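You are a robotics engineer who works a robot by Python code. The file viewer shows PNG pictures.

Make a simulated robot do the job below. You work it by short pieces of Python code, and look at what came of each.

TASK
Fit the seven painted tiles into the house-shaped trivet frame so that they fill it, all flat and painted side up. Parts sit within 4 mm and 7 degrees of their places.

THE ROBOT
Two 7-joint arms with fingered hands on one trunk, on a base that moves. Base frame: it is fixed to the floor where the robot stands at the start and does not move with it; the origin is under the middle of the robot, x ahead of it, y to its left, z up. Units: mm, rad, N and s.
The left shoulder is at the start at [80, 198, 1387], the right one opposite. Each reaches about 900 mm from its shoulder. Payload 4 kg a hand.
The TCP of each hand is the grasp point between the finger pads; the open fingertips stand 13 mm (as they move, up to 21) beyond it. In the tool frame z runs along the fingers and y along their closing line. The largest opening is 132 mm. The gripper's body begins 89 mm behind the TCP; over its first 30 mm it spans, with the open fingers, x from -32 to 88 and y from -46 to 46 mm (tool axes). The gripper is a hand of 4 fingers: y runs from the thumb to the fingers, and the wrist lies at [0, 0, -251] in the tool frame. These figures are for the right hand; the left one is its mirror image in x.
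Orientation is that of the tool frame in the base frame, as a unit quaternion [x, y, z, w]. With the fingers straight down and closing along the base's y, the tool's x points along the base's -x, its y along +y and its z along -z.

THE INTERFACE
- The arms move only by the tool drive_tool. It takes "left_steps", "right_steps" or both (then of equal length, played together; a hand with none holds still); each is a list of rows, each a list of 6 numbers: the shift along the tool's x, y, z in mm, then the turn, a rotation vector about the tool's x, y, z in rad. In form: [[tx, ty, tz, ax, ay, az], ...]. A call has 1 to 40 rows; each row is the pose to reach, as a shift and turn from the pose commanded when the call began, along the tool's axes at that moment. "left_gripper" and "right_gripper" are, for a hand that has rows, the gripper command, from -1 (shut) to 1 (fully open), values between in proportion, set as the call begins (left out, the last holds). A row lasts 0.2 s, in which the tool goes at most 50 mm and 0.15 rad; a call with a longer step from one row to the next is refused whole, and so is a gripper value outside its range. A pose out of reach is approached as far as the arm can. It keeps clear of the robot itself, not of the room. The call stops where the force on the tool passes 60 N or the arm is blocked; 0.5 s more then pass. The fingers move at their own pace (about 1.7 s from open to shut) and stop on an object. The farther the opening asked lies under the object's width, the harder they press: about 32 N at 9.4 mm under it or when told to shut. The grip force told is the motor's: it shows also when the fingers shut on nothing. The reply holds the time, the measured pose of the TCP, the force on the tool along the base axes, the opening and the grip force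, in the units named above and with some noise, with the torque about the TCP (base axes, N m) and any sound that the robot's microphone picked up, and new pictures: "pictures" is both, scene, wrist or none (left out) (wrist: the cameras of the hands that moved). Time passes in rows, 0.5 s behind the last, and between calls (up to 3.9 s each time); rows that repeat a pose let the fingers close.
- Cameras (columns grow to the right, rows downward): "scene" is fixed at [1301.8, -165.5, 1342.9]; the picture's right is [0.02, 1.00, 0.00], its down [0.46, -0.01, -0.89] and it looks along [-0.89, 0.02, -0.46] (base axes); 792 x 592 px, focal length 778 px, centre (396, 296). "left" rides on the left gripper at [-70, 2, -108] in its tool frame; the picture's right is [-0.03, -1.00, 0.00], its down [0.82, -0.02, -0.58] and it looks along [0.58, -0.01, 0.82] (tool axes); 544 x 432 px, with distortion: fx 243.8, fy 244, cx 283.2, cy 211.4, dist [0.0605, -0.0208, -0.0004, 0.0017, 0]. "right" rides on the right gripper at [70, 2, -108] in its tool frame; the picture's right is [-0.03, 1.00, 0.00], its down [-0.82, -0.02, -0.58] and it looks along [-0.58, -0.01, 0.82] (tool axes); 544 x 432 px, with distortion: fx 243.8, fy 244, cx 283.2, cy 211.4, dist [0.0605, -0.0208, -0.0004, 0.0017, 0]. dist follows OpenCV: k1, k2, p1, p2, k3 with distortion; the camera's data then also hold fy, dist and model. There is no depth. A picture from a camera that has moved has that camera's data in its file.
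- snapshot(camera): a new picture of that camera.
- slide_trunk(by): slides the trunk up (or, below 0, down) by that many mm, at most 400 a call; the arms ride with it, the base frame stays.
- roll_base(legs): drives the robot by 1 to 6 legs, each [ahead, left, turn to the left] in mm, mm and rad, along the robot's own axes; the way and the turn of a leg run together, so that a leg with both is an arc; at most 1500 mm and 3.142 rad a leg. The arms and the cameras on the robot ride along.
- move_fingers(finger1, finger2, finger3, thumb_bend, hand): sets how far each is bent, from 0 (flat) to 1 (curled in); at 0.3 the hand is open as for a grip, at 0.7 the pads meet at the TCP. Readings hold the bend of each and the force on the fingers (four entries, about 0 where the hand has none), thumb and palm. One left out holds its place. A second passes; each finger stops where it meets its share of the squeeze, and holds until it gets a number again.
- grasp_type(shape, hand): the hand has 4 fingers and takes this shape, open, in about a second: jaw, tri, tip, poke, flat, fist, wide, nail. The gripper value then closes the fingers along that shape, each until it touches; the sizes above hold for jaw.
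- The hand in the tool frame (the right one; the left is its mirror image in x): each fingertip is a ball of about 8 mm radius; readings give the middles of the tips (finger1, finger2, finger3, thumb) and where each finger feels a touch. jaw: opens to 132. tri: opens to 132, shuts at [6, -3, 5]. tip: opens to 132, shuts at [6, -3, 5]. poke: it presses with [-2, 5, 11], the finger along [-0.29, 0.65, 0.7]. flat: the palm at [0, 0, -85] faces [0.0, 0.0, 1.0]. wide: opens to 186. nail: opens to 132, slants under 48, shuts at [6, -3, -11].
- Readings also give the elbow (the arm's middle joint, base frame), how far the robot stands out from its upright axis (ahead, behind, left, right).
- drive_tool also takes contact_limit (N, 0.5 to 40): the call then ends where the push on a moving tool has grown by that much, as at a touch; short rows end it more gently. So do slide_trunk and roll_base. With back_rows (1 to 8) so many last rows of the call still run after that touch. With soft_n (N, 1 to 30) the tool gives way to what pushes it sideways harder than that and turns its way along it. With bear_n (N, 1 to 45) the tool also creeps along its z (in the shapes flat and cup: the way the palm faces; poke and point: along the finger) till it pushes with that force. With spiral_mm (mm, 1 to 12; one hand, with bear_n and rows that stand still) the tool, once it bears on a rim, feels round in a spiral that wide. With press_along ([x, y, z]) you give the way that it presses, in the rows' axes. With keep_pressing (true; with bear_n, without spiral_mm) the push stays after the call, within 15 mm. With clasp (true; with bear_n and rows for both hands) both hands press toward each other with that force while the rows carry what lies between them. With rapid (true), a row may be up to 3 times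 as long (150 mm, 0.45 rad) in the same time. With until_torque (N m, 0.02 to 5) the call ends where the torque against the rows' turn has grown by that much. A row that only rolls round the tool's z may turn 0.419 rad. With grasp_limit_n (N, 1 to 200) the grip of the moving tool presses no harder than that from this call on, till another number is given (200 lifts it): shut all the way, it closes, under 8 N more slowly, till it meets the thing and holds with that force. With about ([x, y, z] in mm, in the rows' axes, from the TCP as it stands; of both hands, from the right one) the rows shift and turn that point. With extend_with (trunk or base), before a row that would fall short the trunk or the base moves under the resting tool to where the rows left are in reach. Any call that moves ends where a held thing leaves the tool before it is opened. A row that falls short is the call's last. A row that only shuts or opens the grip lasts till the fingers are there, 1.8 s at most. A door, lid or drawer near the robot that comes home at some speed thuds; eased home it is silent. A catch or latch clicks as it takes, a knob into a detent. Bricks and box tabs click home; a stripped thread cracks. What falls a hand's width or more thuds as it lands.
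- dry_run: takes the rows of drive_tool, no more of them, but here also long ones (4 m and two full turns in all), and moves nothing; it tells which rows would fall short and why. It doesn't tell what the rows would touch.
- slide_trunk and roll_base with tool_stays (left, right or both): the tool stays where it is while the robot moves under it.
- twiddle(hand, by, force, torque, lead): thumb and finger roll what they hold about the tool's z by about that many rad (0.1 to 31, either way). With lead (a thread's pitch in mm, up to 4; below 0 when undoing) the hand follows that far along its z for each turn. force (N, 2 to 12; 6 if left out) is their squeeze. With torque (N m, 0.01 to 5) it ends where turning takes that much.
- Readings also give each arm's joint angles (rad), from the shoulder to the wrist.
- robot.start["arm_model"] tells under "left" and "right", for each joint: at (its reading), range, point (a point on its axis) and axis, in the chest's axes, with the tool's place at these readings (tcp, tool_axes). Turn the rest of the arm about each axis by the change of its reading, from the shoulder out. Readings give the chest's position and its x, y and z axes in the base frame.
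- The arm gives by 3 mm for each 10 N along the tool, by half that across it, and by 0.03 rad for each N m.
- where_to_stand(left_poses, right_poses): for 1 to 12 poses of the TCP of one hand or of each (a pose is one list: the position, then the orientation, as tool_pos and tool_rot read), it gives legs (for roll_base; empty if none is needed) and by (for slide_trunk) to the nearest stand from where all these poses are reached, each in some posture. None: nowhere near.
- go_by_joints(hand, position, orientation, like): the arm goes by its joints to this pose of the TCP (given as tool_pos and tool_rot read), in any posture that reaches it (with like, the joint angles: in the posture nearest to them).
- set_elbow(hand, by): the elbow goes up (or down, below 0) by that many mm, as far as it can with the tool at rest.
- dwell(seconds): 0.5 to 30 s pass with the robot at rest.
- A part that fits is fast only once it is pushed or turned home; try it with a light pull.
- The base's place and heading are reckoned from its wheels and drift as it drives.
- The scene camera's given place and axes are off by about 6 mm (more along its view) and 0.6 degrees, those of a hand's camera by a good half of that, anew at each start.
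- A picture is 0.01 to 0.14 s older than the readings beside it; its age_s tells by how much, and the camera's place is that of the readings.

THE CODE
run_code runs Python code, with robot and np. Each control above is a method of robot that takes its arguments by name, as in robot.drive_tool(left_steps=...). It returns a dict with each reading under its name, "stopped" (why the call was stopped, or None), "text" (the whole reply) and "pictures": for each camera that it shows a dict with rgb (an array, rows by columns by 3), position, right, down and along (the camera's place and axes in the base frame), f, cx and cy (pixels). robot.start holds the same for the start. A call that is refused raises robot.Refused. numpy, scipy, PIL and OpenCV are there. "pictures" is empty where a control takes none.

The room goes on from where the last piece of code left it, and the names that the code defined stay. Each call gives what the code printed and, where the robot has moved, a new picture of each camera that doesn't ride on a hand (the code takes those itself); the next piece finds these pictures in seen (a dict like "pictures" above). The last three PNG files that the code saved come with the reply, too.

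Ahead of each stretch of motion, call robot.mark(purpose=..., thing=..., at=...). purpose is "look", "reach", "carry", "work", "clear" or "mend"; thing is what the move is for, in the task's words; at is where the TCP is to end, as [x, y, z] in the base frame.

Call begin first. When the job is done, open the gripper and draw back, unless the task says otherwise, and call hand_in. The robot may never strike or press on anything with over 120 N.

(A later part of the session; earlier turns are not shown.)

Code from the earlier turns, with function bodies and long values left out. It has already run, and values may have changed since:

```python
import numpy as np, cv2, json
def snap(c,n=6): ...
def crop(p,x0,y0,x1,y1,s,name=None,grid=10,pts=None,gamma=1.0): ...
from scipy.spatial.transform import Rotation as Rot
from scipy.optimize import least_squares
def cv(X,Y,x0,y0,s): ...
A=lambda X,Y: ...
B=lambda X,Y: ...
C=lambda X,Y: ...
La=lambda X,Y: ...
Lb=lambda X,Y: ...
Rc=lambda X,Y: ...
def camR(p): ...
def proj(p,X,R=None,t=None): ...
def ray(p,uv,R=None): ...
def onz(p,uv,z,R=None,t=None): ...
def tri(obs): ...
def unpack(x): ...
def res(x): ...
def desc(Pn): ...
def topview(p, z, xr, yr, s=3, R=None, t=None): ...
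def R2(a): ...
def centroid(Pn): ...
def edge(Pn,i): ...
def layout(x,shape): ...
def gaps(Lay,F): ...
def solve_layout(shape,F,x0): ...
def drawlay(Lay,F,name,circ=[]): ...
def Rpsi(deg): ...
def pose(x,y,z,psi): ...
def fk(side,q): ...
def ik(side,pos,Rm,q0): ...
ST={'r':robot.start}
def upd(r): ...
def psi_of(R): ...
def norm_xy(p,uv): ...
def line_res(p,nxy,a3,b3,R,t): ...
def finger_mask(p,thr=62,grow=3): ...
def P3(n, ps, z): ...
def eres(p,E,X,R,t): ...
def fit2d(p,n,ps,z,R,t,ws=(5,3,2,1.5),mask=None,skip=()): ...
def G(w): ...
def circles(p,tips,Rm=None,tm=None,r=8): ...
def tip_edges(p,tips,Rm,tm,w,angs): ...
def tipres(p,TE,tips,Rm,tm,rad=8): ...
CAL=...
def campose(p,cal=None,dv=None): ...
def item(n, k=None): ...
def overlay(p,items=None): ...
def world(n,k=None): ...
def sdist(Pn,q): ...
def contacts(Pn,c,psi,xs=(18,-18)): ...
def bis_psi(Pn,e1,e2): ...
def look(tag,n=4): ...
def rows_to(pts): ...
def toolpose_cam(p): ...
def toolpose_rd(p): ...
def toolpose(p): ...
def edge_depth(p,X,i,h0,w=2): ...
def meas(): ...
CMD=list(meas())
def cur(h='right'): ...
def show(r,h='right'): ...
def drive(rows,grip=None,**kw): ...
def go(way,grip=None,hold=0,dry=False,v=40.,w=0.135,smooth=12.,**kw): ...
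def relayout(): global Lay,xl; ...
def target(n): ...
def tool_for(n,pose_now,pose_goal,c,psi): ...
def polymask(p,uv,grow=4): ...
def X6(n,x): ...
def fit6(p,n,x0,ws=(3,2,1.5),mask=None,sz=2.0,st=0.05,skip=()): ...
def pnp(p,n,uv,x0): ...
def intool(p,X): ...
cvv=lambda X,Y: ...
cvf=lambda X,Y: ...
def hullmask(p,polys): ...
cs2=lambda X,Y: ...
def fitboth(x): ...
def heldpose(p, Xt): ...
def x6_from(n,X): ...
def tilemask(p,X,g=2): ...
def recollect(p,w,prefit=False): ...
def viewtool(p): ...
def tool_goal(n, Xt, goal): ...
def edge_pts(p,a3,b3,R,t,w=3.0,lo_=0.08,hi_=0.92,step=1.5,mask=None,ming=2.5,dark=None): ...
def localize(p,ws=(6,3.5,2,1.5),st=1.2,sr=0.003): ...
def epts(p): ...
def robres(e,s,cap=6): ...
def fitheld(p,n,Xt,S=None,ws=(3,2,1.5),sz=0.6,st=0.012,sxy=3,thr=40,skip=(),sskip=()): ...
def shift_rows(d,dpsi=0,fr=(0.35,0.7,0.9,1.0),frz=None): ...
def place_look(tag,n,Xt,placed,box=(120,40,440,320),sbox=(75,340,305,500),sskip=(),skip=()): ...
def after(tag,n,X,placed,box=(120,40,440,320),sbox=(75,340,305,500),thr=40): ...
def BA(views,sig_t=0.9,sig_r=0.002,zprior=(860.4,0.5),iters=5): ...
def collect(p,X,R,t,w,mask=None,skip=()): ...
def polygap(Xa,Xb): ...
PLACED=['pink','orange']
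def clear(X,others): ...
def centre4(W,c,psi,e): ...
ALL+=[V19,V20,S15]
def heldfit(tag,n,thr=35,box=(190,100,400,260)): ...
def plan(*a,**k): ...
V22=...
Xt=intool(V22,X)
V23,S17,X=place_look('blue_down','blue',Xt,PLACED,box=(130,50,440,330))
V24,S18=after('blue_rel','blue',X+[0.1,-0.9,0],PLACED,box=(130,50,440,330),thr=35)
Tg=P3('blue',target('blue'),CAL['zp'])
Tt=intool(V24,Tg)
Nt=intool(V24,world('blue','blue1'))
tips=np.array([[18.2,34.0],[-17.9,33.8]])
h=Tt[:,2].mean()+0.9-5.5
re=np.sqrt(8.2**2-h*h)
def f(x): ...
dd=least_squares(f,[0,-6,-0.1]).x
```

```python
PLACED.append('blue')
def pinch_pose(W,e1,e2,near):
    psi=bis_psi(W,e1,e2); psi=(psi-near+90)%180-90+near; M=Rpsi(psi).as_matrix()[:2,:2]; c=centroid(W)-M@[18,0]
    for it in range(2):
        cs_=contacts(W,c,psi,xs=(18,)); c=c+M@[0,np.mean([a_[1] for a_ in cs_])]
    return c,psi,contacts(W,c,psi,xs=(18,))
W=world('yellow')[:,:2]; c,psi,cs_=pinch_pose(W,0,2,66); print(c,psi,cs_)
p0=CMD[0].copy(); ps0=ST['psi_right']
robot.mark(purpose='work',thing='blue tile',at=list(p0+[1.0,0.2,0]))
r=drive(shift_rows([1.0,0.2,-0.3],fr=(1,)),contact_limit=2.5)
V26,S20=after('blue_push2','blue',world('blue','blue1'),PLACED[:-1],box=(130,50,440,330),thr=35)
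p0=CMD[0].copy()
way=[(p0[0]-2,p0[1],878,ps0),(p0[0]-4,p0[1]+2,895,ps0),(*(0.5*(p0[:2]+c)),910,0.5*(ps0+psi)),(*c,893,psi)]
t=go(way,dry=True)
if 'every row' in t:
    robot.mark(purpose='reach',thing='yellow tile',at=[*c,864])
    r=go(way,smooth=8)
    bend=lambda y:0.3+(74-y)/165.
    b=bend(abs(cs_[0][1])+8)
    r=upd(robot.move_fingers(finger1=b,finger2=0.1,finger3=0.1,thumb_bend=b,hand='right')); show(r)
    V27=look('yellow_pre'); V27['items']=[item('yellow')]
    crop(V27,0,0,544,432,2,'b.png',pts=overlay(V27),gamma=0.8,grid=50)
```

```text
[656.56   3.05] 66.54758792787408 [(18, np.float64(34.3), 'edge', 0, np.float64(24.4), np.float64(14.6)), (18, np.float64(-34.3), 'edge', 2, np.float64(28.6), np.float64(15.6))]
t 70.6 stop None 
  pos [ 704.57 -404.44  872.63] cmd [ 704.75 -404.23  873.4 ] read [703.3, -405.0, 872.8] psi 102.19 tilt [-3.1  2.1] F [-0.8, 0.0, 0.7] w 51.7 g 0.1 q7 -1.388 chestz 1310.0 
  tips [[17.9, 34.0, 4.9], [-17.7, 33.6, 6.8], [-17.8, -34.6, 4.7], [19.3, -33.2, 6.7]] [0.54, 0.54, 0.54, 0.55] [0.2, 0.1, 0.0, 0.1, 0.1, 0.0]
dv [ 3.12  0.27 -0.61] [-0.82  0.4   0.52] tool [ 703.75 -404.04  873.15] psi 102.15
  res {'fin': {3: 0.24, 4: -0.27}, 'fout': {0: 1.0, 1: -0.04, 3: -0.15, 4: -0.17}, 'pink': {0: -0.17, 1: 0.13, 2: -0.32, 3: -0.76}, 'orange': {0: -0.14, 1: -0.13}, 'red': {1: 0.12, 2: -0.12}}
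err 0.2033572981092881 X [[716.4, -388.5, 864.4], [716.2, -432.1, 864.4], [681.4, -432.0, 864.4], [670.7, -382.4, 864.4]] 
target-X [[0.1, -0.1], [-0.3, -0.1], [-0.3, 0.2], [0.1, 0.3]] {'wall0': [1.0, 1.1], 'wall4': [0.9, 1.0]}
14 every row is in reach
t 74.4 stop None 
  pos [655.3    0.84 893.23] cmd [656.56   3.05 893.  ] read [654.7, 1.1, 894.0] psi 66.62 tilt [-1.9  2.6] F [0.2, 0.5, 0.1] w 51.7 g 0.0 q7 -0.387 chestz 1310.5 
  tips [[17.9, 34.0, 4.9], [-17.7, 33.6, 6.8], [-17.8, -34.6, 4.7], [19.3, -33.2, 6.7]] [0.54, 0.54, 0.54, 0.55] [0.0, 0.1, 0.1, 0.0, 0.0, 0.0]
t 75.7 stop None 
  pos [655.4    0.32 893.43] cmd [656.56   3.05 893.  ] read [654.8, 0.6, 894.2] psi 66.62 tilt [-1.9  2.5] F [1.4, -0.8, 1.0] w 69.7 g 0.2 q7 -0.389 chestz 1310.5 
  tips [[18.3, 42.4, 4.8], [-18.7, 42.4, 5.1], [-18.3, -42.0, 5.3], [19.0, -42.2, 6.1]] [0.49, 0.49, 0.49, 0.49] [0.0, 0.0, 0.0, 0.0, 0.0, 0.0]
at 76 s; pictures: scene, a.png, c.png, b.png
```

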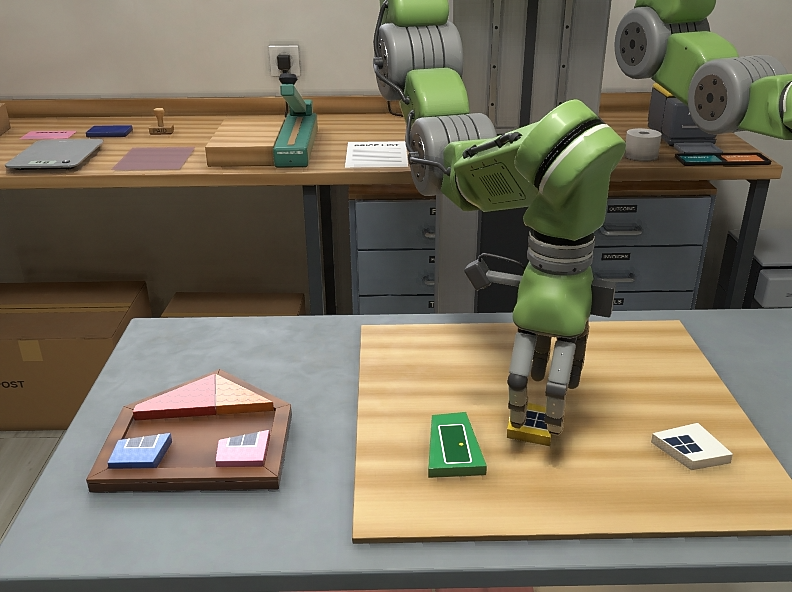

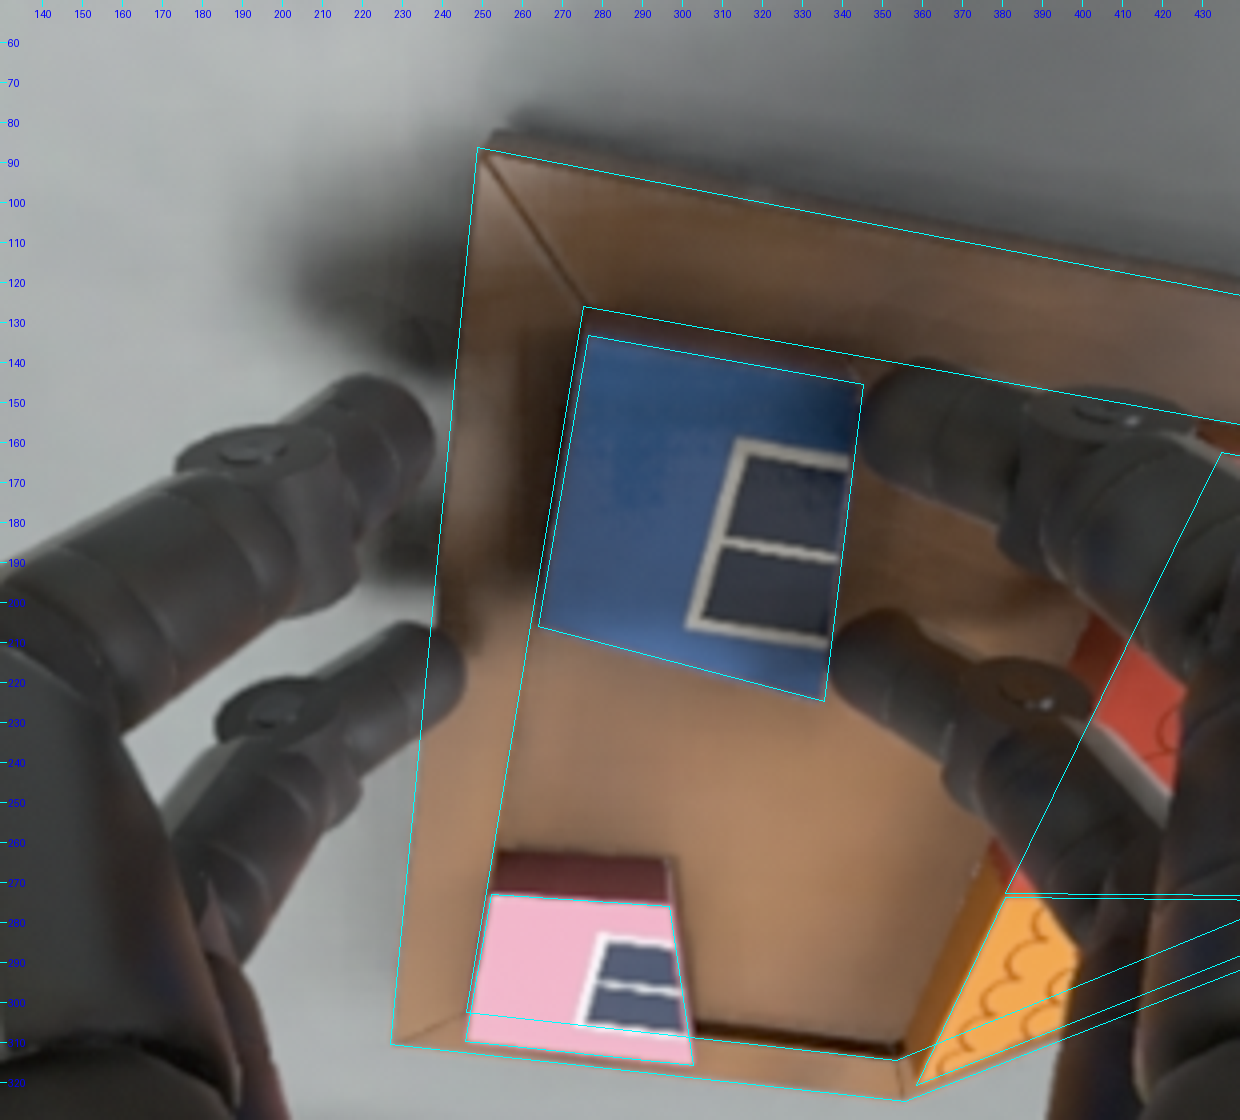

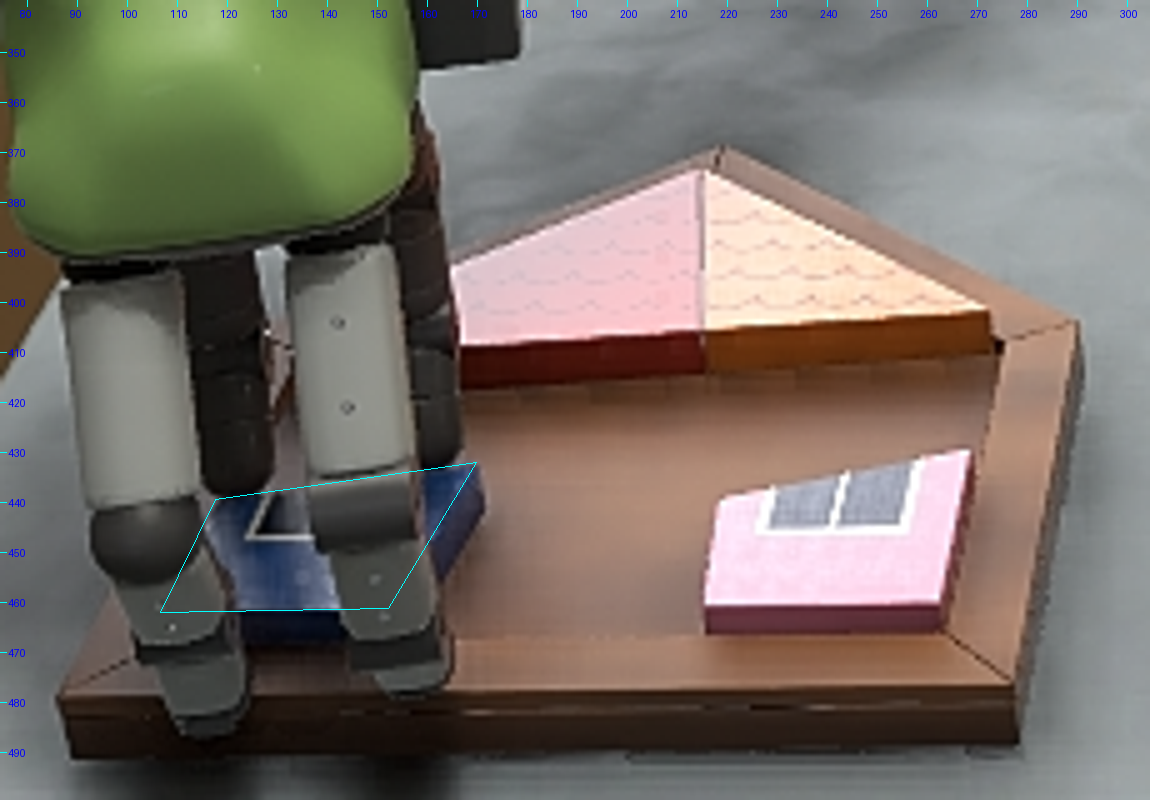

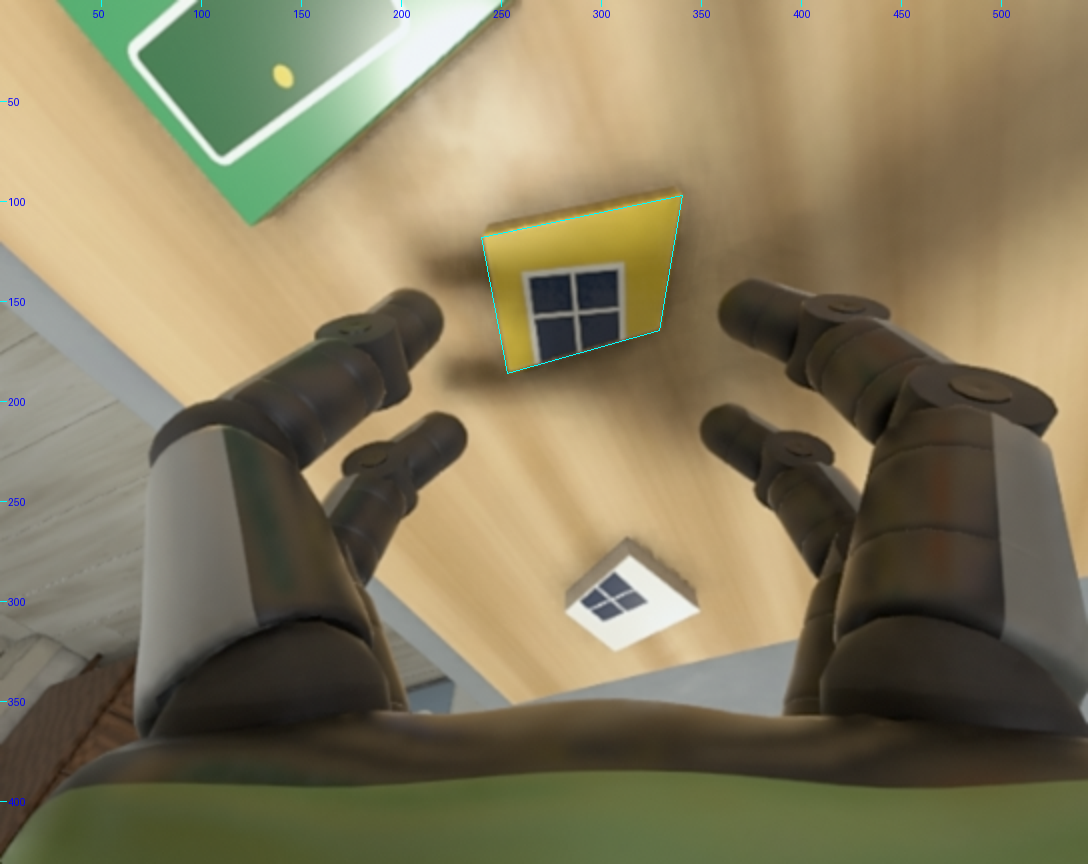

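```python
print(r['text']); 
import inspect
try: print(inspect.signature(robot.move_fingers), robot.move_fingers.__doc__)
except Exception as e: print(e)
```

```text
time: 75.7
left_tool_pos: [562.2, 407.8, 949.5]
left_tool_rot: [-0.001, 1.0, -0.001, 0.001]
left_contact_force: [-0.2, -0.5, -0.1]
left_mean force: [0.32, 0.11, 0.13]
left_ft_torque: [0.0, 0.05, 0.01]
left_width: 131.9
left_gripper_force: 0.0
left_shape: jaw
left_bend: [0.3, 0.3, 0.3, 0.3]
left_finger forces: [0.0, 0.0, 0.0, 0.0, 0.0, 0.0]
left_fingertips: [[-18.0, 74.9, 5.4], [18.6, 74.0, 4.7], [17.9, -73.9, 5.0], [-18.3, -74.3, 5.1]]
left_joint angles: [0.353, -0.367, 1.477, 0.88, 2.056, 2.63, -3.011]
left_elbow: [283.7, 307.0, 1109.8]
right_tool_pos: [654.8, 0.6, 894.2]
right_tool_rot: [-0.549, 0.836, 0.002, 0.0]
right_contact_force: [1.4, -0.8, 1.0]
right_mean force: [-0.07, -0.05, 0.06]
right_ft_torque: [-0.01, -0.02, 0.02]
right_width: 69.7
right_gripper_force: 0.2
right_shape: fingers
right_bend: [0.49, 0.49, 0.49, 0.49]
right_finger forces: [0.0, 0.0, 0.0, 0.0, 0.0, 0.0]
right_fingertips: [[18.3, 42.4, 4.8], [-18.7, 42.4, 5.1], [-18.3, -42.0, 5.3], [19.0, -42.2, 6.1]]
right_joint angles: [-0.26, 0.255, 0.571, 1.147, 2.087, 2.592, -0.389]
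right_elbow: [365.4, -75.8, 1059.9]
trunk travel left (down, up): [-720.0, 120.0]
robot x, y, heading: [105.0, 74.3, 0.0]
stands out: [627.0, 275.0, 419.0, 280.0]
chest position: [106.6, 73.0, 1310.5]
chest axes: [[1.0, 0.0008, -0.0023], [-0.0008, 1.0, -0.0007], [0.0023, 0.0007, 1.0]]
(**given) None
at 76 s; pictures: none, as the robot has not moved
```

```python
OFF=np.array([18,0,5.])
def Rpt(psi,th): return Rpsi(psi)*Rot.from_euler('y',-th,degrees=True)
def state5(p=None,R=None):
    if p is None: p,R=cur()
    ps=psi_of(R); ps+=360*round((ST['psi_right']-ps)/360)
    x=Rpsi(ps).inv().apply(R.apply([1,0,0])); th=np.degrees(np.arctan2(x[2],x[0]))
    return np.r_[p+R.apply(OFF),ps,th]
def rows5(Q,fade=None):
    p0,R0_=cur(); s0=state5(); res0=(Rpt(*s0[3:]).inv()*R0_).as_rotvec(); rows=[]; prev=np.zeros(3)
    for k,q in enumerate(Q):
        R=Rpt(q[3],q[4])*Rot.from_rotvec(res0*(1 if fade is None else 1-fade[k])); p=np.array(q[:3])-R.apply(OFF)
        v=(R0_.inv()*R).as_rotvec(); n=np.linalg.norm(v)
        if n>1 and np.linalg.norm(v*(n-2*np.pi)/n-prev)<np.linalg.norm(v-prev): v=v*(n-2*np.pi)/n
        prev=v; rows.append([float(a) for a in np.r_[R0_.inv().apply(p-p0),v]])
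    return rows
def go5(way,grip=None,dry=False,v=38.,w=0.13,smooth=12.,ramp=2.5,**kw):
    W=np.array([state5()]+[np.array(a,float) for a in way]); dW=np.diff(W,axis=0)
    seg=np.maximum(np.linalg.norm(dW[:,:3],axis=1)/v,np.radians(np.hypot(dW[:,3],dW[:,4]))/w)+1e-6
    T=np.r_[0,np.cumsum(seg)]; n=2000; tt=np.linspace(0,T[-1],n)
    D=np.stack([np.interp(tt,T,W[:,k]) for k in range(5)],1)
    if len(W)>2:
        k=int(min(n//4,max(1,smooth/v/T[-1]*n))); ker=np.hanning(2*k+3)[1:-1]; ker/=ker.sum()
        E=np.r_[2*D[0]-D[k:0:-1],D,2*D[-1]-D[-2:-k-2:-1]]; D=np.stack([np.convolve(E[:,j],ker,'valid') for j in range(5)],1)
    L=T[-1]; ra=min(ramp,max(1.0,np.sqrt(L*ramp))); N=max(2,int(np.ceil(L+ra-1e-6)))
    u=np.linspace(0,N,4001); vel=np.minimum(1,np.minimum(u,N-u)/min(ra,N/2)); sf=np.cumsum(vel); sf=(sf-sf[0])/(sf[-1]-sf[0])
    sk=np.interp(np.arange(1,N+1),u,sf); Q=np.stack([np.interp(sk*L,tt,D[:,j]) for j in range(5)],1)
    rows=rows5(Q,sk)
    if dry:
        t=robot.dry_run(right_steps=rows)['text']; print(len(rows),t); return t
    r=drive(rows,grip,**kw); ST['psi_right']=way[-1][3]; return r
def shift5(d,fr=(1,),frz=None):
    s0=state5(); d=np.r_[d,np.zeros(5-len(d))]; frz=frz or fr
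    return rows5([s0+d*np.array([a,a,b,a,a]) for a,b in zip(fr,frz)])
def tcp_of(q): return list(np.array(q[:3])-Rpt(q[3],q[4]).apply(OFF))
def actual5(p):
    Rt,tt=viewtool(p); return state5(tt,Rot.from_matrix(Rt))
V27['items']=[item('yellow'),item('white'),item('green')]; recollect(V27,2.5)
S21=snap('scene',6); S21['items']=[item('fin'),item('fout')]+[item(m,m+'1') for m in PLACED]; recollect(S21,1.1)
recollect(V26,1.5); ALL+=[V26,V27,S21]; BA(ALL,iters=4)
for p in ALL: recollect(p,1.3 if 'dist' in p else 1.1)
BA(ALL,iters=4); print(relayout())
for n in PLACED: print(n,(P3(n,target(n),0)-world(n,n+'1'))[:,:2].round(1).tolist(),clear(world(n,n+'1'),[]))
print('yellow slot',clear(P3('yellow',target('yellow'),0),[]),'white slot',clear(P3('white',target('white'),0),[]))
W=world('yellow')[:,:2]; c,psi,cs_=pinch_pose(W,0,2,66); Pp=c+Rpsi(psi).apply([18,0,0])[:2]
err=actual5(V27)-state5(); print(Pp,centroid(W),psi,err)
TH=18
way=[(*(Pp-err[:2]),870,psi,TH)]
t=go5(way,dry=True)
```

```text
cost 218.4 he [2.6 3.  7.7] [-2.4  -4.03 -2.53] sd [0.9 0.8 1.6] [0.28 0.3  0.43] z [859.78 857.35 864.41] [0.4  0.51 0.5 ]
cost 210.6 he [2.7 3.1 7.7] [-2.41 -4.   -2.54] sd [0.9 0.8 1.6] [0.28 0.3  0.43] z [859.78 857.36 864.41] [0.4  0.51 0.5 ]
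[1.08 1.52]
pink [[-0.4, -0.3], [-0.4, -0.4], [-0.5, -0.4], [-0.5, -0.3]] {'wall3': [0.7, 0.8], 'wall4': [0.6, 0.7]}
orange [[0.3, 0.1], [0.8, -0.3], [0.3, -0.4]] {'wall1': [1.6, 58.1], 'wall2': [0.3, 1.0], 'wall3': [2.6, 63.2], 'red': 1.0}
red [[0.8, -0.2], [0.8, -0.7], [0.2, -0.7], [0.2, -0.7]] {'wall0': [1.8, 1.8], 'wall1': [0.6, 1.3], 'wall2': [1.7, 43.6], 'orange': 1.0}
blue [[-0.0, -0.4], [-0.6, -0.4], [-0.6, 0.1], [0.0, 0.2]] {'wall0': [1.1, 1.4], 'wall4': [0.6, 1.0]}
yellow slot {'wall0': [1.0, 1.0], 'red': 1.7, 'blue': 1.3} white slot {'wall2': [1.0, 35.6], 'wall3': [0.9, 1.0], 'pink': 1.9, 'orange': 1.8}
[649.31 -13.51] [649.54 -13.61] 66.64542091129114 [-0.89 -2.44  0.69  0.14  0.05]
5 every row is in reach
right fingertips at the last pose, as now bent (base frame): [[610.0, 5.0, 870.0], [624.0, 36.0, 880.0], [701.0, 3.0, 881.0], [688.0, -29.0, 869.0]]
at 76 s; pictures: scene
```

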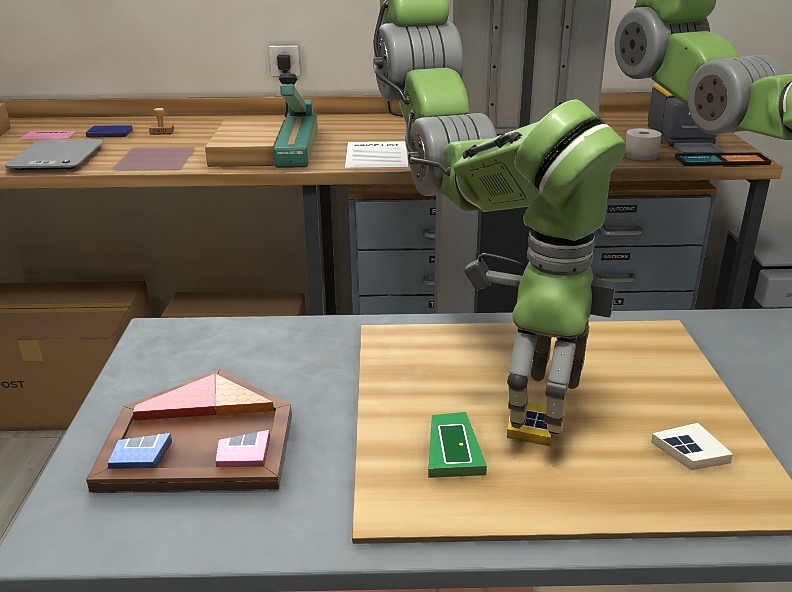

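```python
way=[(*(Pp-0.6*err[:2]),866.5,psi,TH)]
robot.mark(purpose='reach',thing='yellow tile',at=tcp_of((*Pp,858.2,psi,TH)))
r=go5(way,grip=G(66)); print(r['right_shape'])
V28=look('yellow_low'); V28['items']=[item('yellow'),item('white'),item('green')]; localize(V28,ws=(4,2.5,1.5),st=0.8,sr=0.002)
print(actual5(V28),state5(),centroid(world('yellow')[:,:2]))
crop(V28,100,40,480,330,3,'a.png',pts=overlay(V28),gamma=0.8)
```

```text
t 77.2 stop None 
  pos [655.32   1.67 878.35] cmd [656.01   2.25 876.82] read [654.7, 1.3, 878.8] psi 66.79 tilt [122.3 285.6] F [-0.4, -0.7, -0.7] w 65.4 g 0.0 q7 -0.211 chestz 1310.5 
  tips [[18.1, 41.4, 4.9], [-18.6, 41.0, 6.2], [-18.2, -41.0, 5.0], [18.9, -40.5, 6.1]] [0.5, 0.5, 0.5, 0.51] [0.1, 0.1, 0.0, 0.1, 0.0, 0.1]
tip
dv [-0.54 -0.35 -0.69] [-0.17 -0.6  -0.86] tool [655.15   1.06 877.49] psi 66.75
  res {'yellow': {0: 0.11, 1: -0.44, 2: 0.12, 3: 0.02}, 'white': {0: -0.06, 1: -0.1, 2: -0.01, 3: -0.3}, 'green': {1: 0.09, 2: 0.01}}
[649.01 -13.23 867.16  66.75  18.08] [649.84 -12.05 866.5   66.65  18.  ] [649.54 -13.61]
at 77 s; pictures: scene, a.png
```

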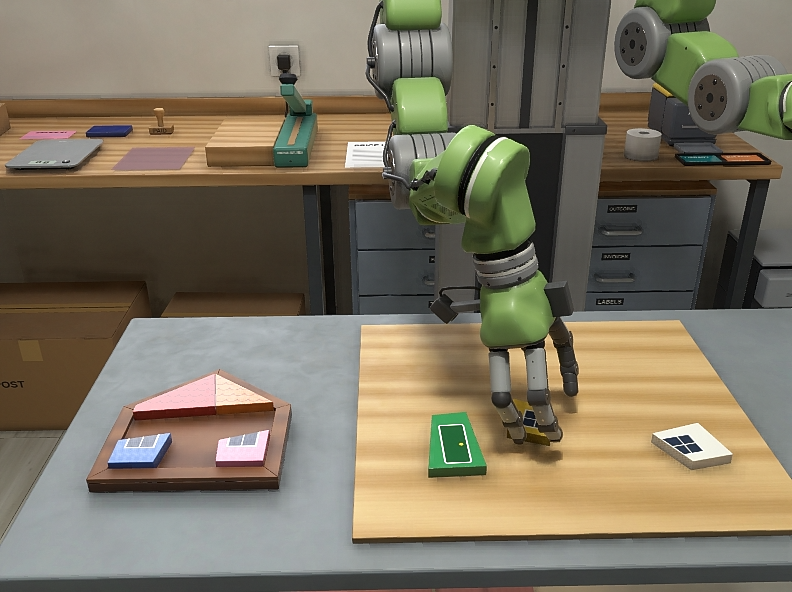

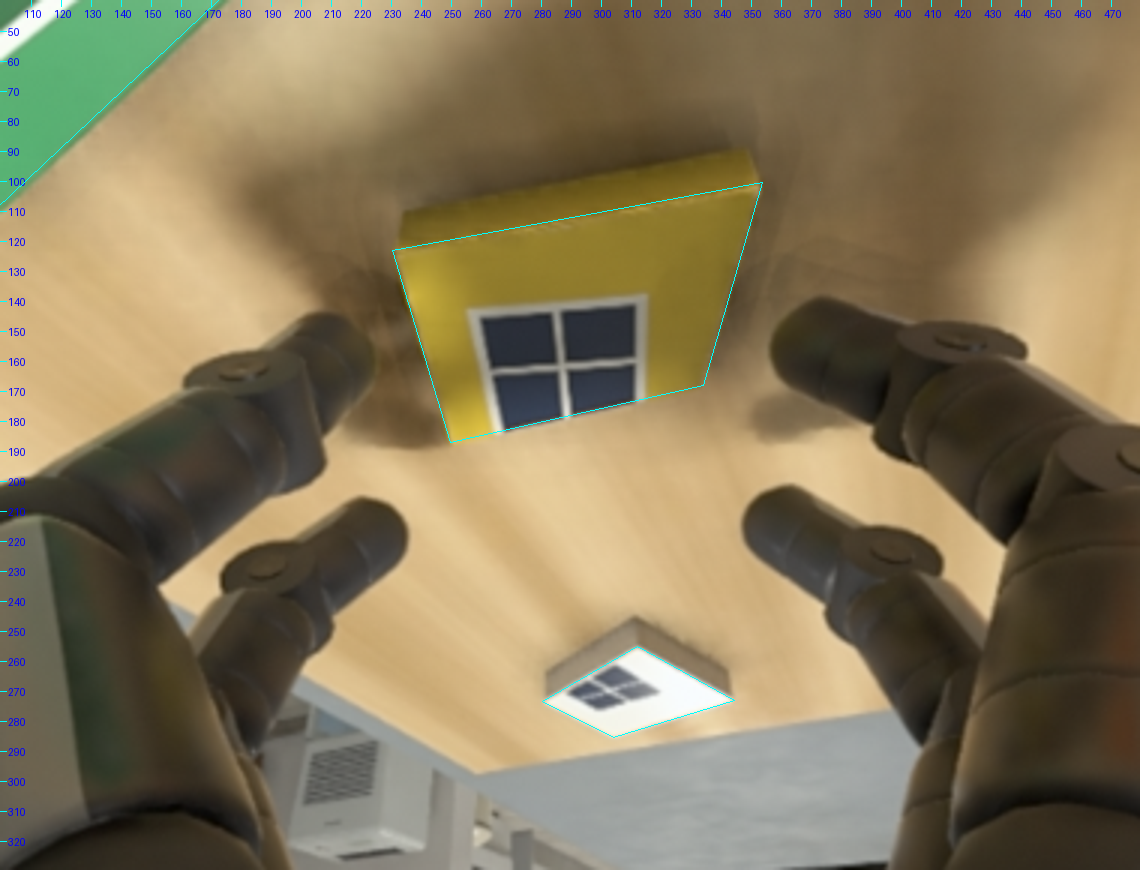

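```python
a5=actual5(V28); d=np.r_[649.5,-13.1,857.8]-a5[:3]
r=drive(shift5(d,fr=(0.6,1,1,1),frz=(0.4,0.75,0.92,1)),contact_limit=2)
V29=look('yellow_low2'); V29['items']=[item('yellow'),item('white'),item('green')]; localize(V29,ws=(4,2.5,1.5),st=0.8,sr=0.002)
print(actual5(V29),state5())
crop(V29,100,40,480,330,3,'a.png',pts=overlay(V29),gamma=0.8)
```

```text
t 78.2 stop None 
  pos [655.44   0.9  868.61] cmd [656.5    2.38 867.46] read [654.8, 0.1, 869.2] psi 66.79 tilt [121.8 285.5] F [-0.3, -0.7, 0.8] w 65.5 g 0.0 q7 -0.192 chestz 1310.5 
  tips [[18.1, 41.4, 4.9], [-18.6, 41.0, 6.2], [-18.2, -41.0, 5.0], [18.9, -40.5, 6.1]] [0.5, 0.5, 0.5, 0.51] [1.3, 0.1, 0.0, 0.0, 0.0, 0.2]
   right_touch: [[23.0, 42.2, 13.8], -, -, -]
dv [-0.72  0.98 -1.29] [0.01 0.13 0.41] tool [655.45   1.03 869.02] psi 66.71
  res {'yellow': {0: 0.03, 1: -0.27, 2: 0.05, 3: -0.53}, 'white': {0: 0.01, 1: -0.05, 2: -0.04, 3: -0.27}, 'green': {1: -0.11, 2: -0.01}}
[649.28 -13.27 858.7   66.71  18.02] [650.32 -11.91 857.14  66.65  18.  ]
at 78 s; pictures: scene, a.png
```

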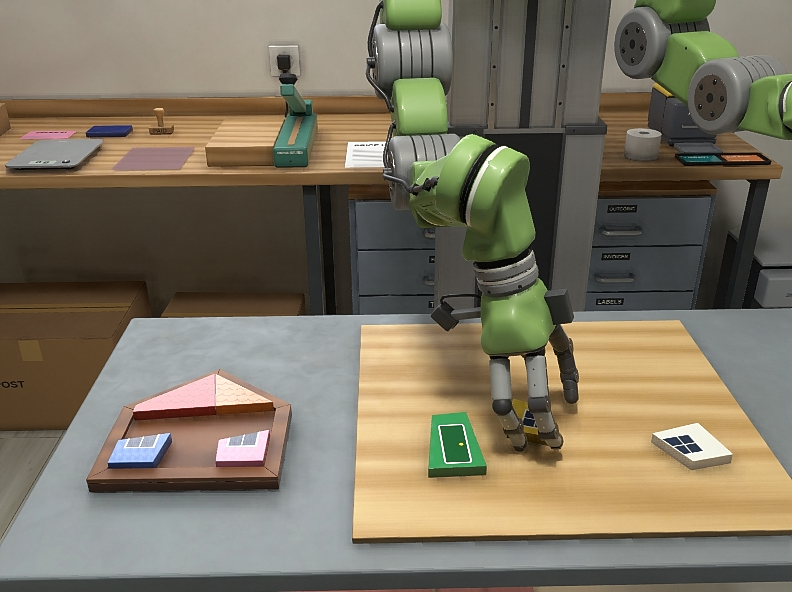

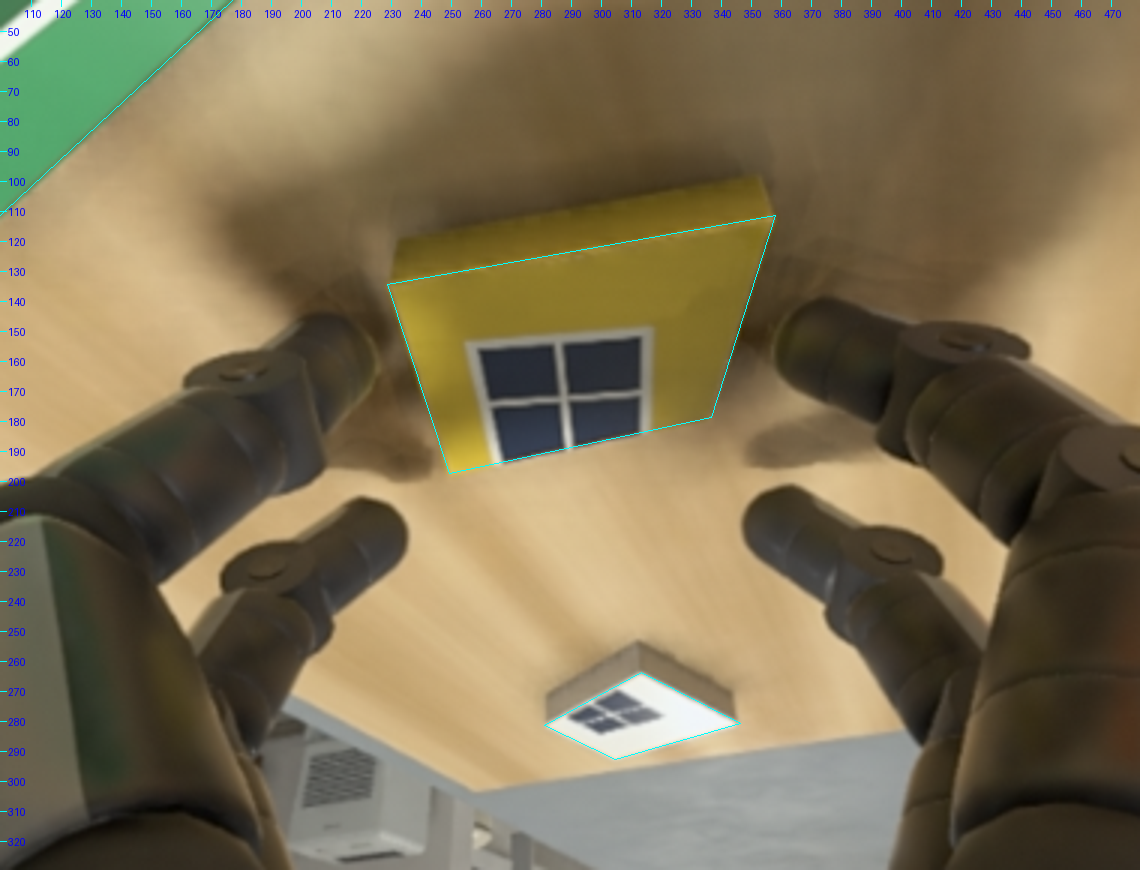

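```python
r=drive(shift5([0.2,0.15,0.5])*10,grip=-1,grasp_limit_n=3.5)
V30,Xt=heldfit('yellow_held','yellow',box=(170,80,420,270))
print(actual5(V30))
```

```text
t 80.9 stop None 
  pos [655.73   0.88 868.28] cmd [656.7    2.53 867.96] read [655.1, 0.1, 868.9] psi 66.79 tilt [121.7 285.2] F [0.3, -0.8, 0.6] w 32.2 g 2.9 q7 -0.192 chestz 1310.5 
  tips [[17.9, 35.3, 4.1], [-17.7, 7.0, 6.4], [-18.2, -7.4, 5.3], [20.1, -32.2, 5.0]] [0.53, 0.7, 0.7, 0.55] [1.2, 0.1, 0.0, 0.0, 0.3, 0.0]
   right_touch: [[21.7, 34.4, 11.8], -, -, -]
[[41.6, 30.3, -4.5], [4.6, 27.1, 7.6], [-7.9, -22.7, 11.6], [33.9, -25.2, -2.0]] 0.3024226323796571 [ -1.89   0.11  -0.01 859.67] camz 867.6599756724308
[649.59 -13.43 857.95  66.79  18.06]
at 81 s; pictures: scene, a.png
```

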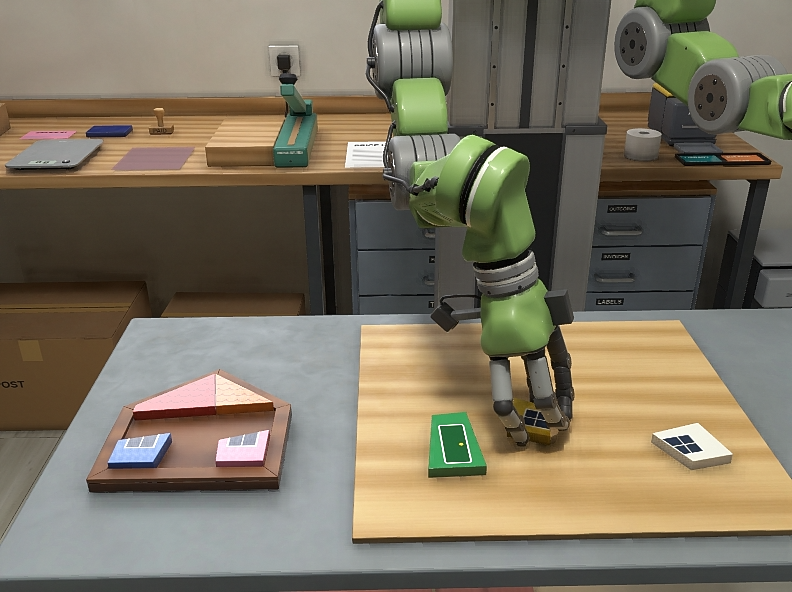

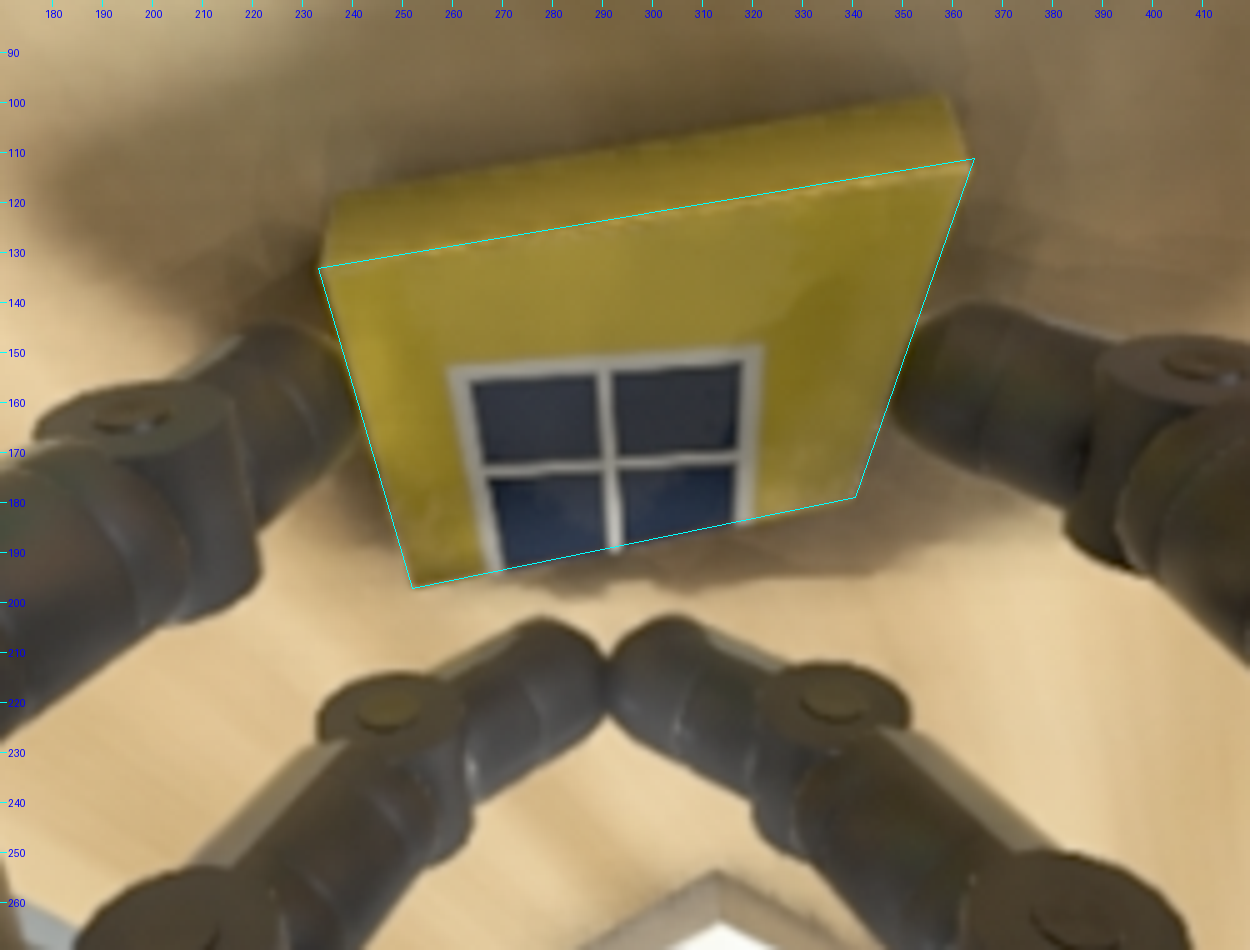

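```python
r=upd(robot.dwell(seconds=0.5)); show(r)
```

```text
t 81.4 stop None 
  pos [655.61   0.82 868.41] cmd [656.7    2.53 867.96] read [655.0, -0.0, 869.0] psi 66.70 tilt [122.1 284.2] F [-0.4, 0.5, 1.2] w 31.3 g 2.8 q7 -0.192 chestz 1310.5 
  tips [[18.1, 35.2, 4.8], [-17.6, 6.6, 4.4], [-18.1, -5.9, 4.6], [19.6, -30.5, 5.0]] [0.54, 0.71, 0.71, 0.56] [4.0, 0.0, 0.0, 0.0, 2.9, 0.0]
   right_touch: [[20.4, 30.6, 8.1], -, -, [18.9, -24.5, 5.2]]
at 81 s; pictures: scene
```

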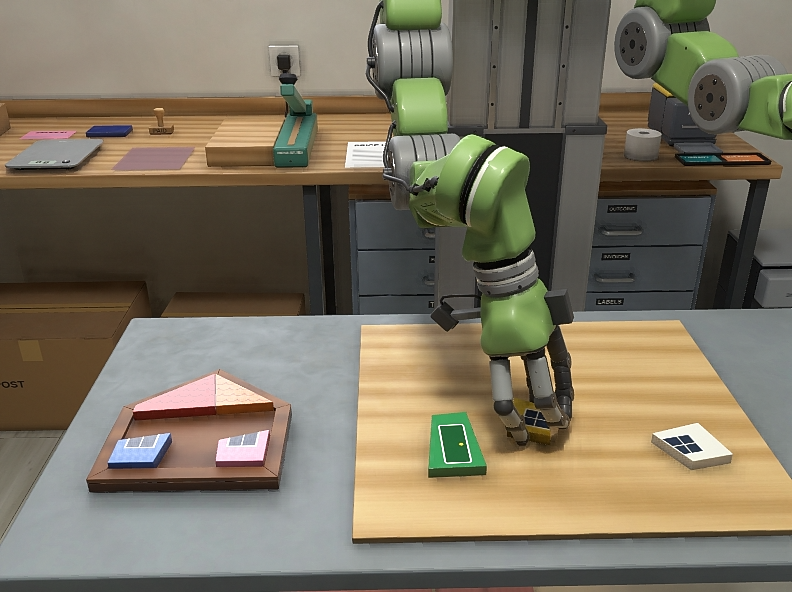

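```python
def goal5(n,Xt,goal,th,near):
    Gw=P3(n,goal,0)[:,:2]
    f=lambda x:(Rpt(x[2],th).apply(Xt-OFF)[:,:2]+x[:2]-Gw).ravel()
    x=least_squares(f,np.r_[Gw.mean(0),near]).x; return x[:2],x[2]
V31,Xt=heldfit('yellow_held2','yellow',box=(170,80,420,270))
Pg,pg=goal5('yellow',Xt,target('yellow'),TH,-4); print(Pg,pg)
s0=state5(); ch=Pg+[0,1.0]
way=[(s0[0],s0[1],886,s0[3],TH),(*(0.5*(s0[:2]+ch)),900,0.5*(s0[3]+pg),TH),(*ch,894,pg,TH),(*ch,880,pg,TH)]
t=go5(way,dry=True)
if 'every row' in t:
    robot.mark(purpose='carry',thing='yellow tile',at=tcp_of((*Pg,868.5,pg,TH)))
    r=go5(way)
    V32,S22,X=place_look('yellow_over','yellow',Xt,PLACED,box=(130,20,440,300))
```

```text
[[41.7, 30.3, -4.3], [4.6, 27.2, 7.8], [-7.9, -22.6, 11.9], [33.9, -25.1, -1.7]] 0.35265730088325886 [ -2.07   0.13  -0.01 859.57] camz 867.8272731282074
[ 654.1  -407.86] -3.5290845497042524
15 every row is in reach
right fingertips at the last pose, as now bent (base frame): [[656.0, -373.0, 880.0], [688.0, -404.0, 891.0], [687.0, -416.0, 891.0], [651.0, -439.0, 880.0]]
t 85.4 stop None 
  pos [ 670.01 -408.54  890.14] cmd [ 669.65 -407.82  890.32] read [669.0, -407.9, 890.7] psi -3.20 tilt [307.8 -19.8] F [-0.4, 0.2, -0.7] w 31.4 g 3.3 q7 0.361 chestz 1309.2 
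  tips [[18.7, 33.3, 5.1], [-17.6, 6.6, 4.4], [-18.1, -5.9, 4.6], [19.6, -30.5, 5.0]] [0.54, 0.71, 0.71, 0.56] [3.0, 0.0, 0.1, 0.0, 3.0, 0.0]
   right_touch: [[19.4, 28.0, 5.2], -, -, [18.8, -24.6, 5.2]]
dv [ 1.32 -1.25 -1.64] [-0.33 -0.05 -0.67] tool [ 669.68 -408.59  889.47] psi -3.29
  res {'fin': {1: -0.21, 3: 0.33, 4: 0.06}, 'fout': {0: 0.21, 1: 0.12, 3: -0.15, 4: -0.06}, 'pink': {0: 0.03, 3: -0.25}, 'orange': {1: -0.14, 2: -0.17}, 'red': {0: -0.42, 1: -0.25, 2: -0.22, 3: -0.25}, 'blue': {1: -0.03, 3: -0.15}}
held res {0: 0.24, 1: -0.06, 2: 0.24, 3: 0.01} {0: 0.52, 1: 0.02, 2: -0.07, 3: -0.63}
X [[630.5, -376.2, 880.8], [669.2, -381.6, 880.9], [679.5, -432.0, 880.4], [635.5, -432.0, 880.3]] 
in tool [[41.6, 30.1, -4.5], [4.6, 27.0, 7.5], [-7.8, -22.8, 12.1], [34.0, -25.4, -1.4]] 
target-X [[0.1, 0.2], [0.1, 0.0], [-0.1, -0.0], [-0.1, 0.2]] {'wall0': [0.8, 1.1], 'red': 1.8, 'blue': 1.4}
at 85 s; pictures: scene, a.png, c.png
```

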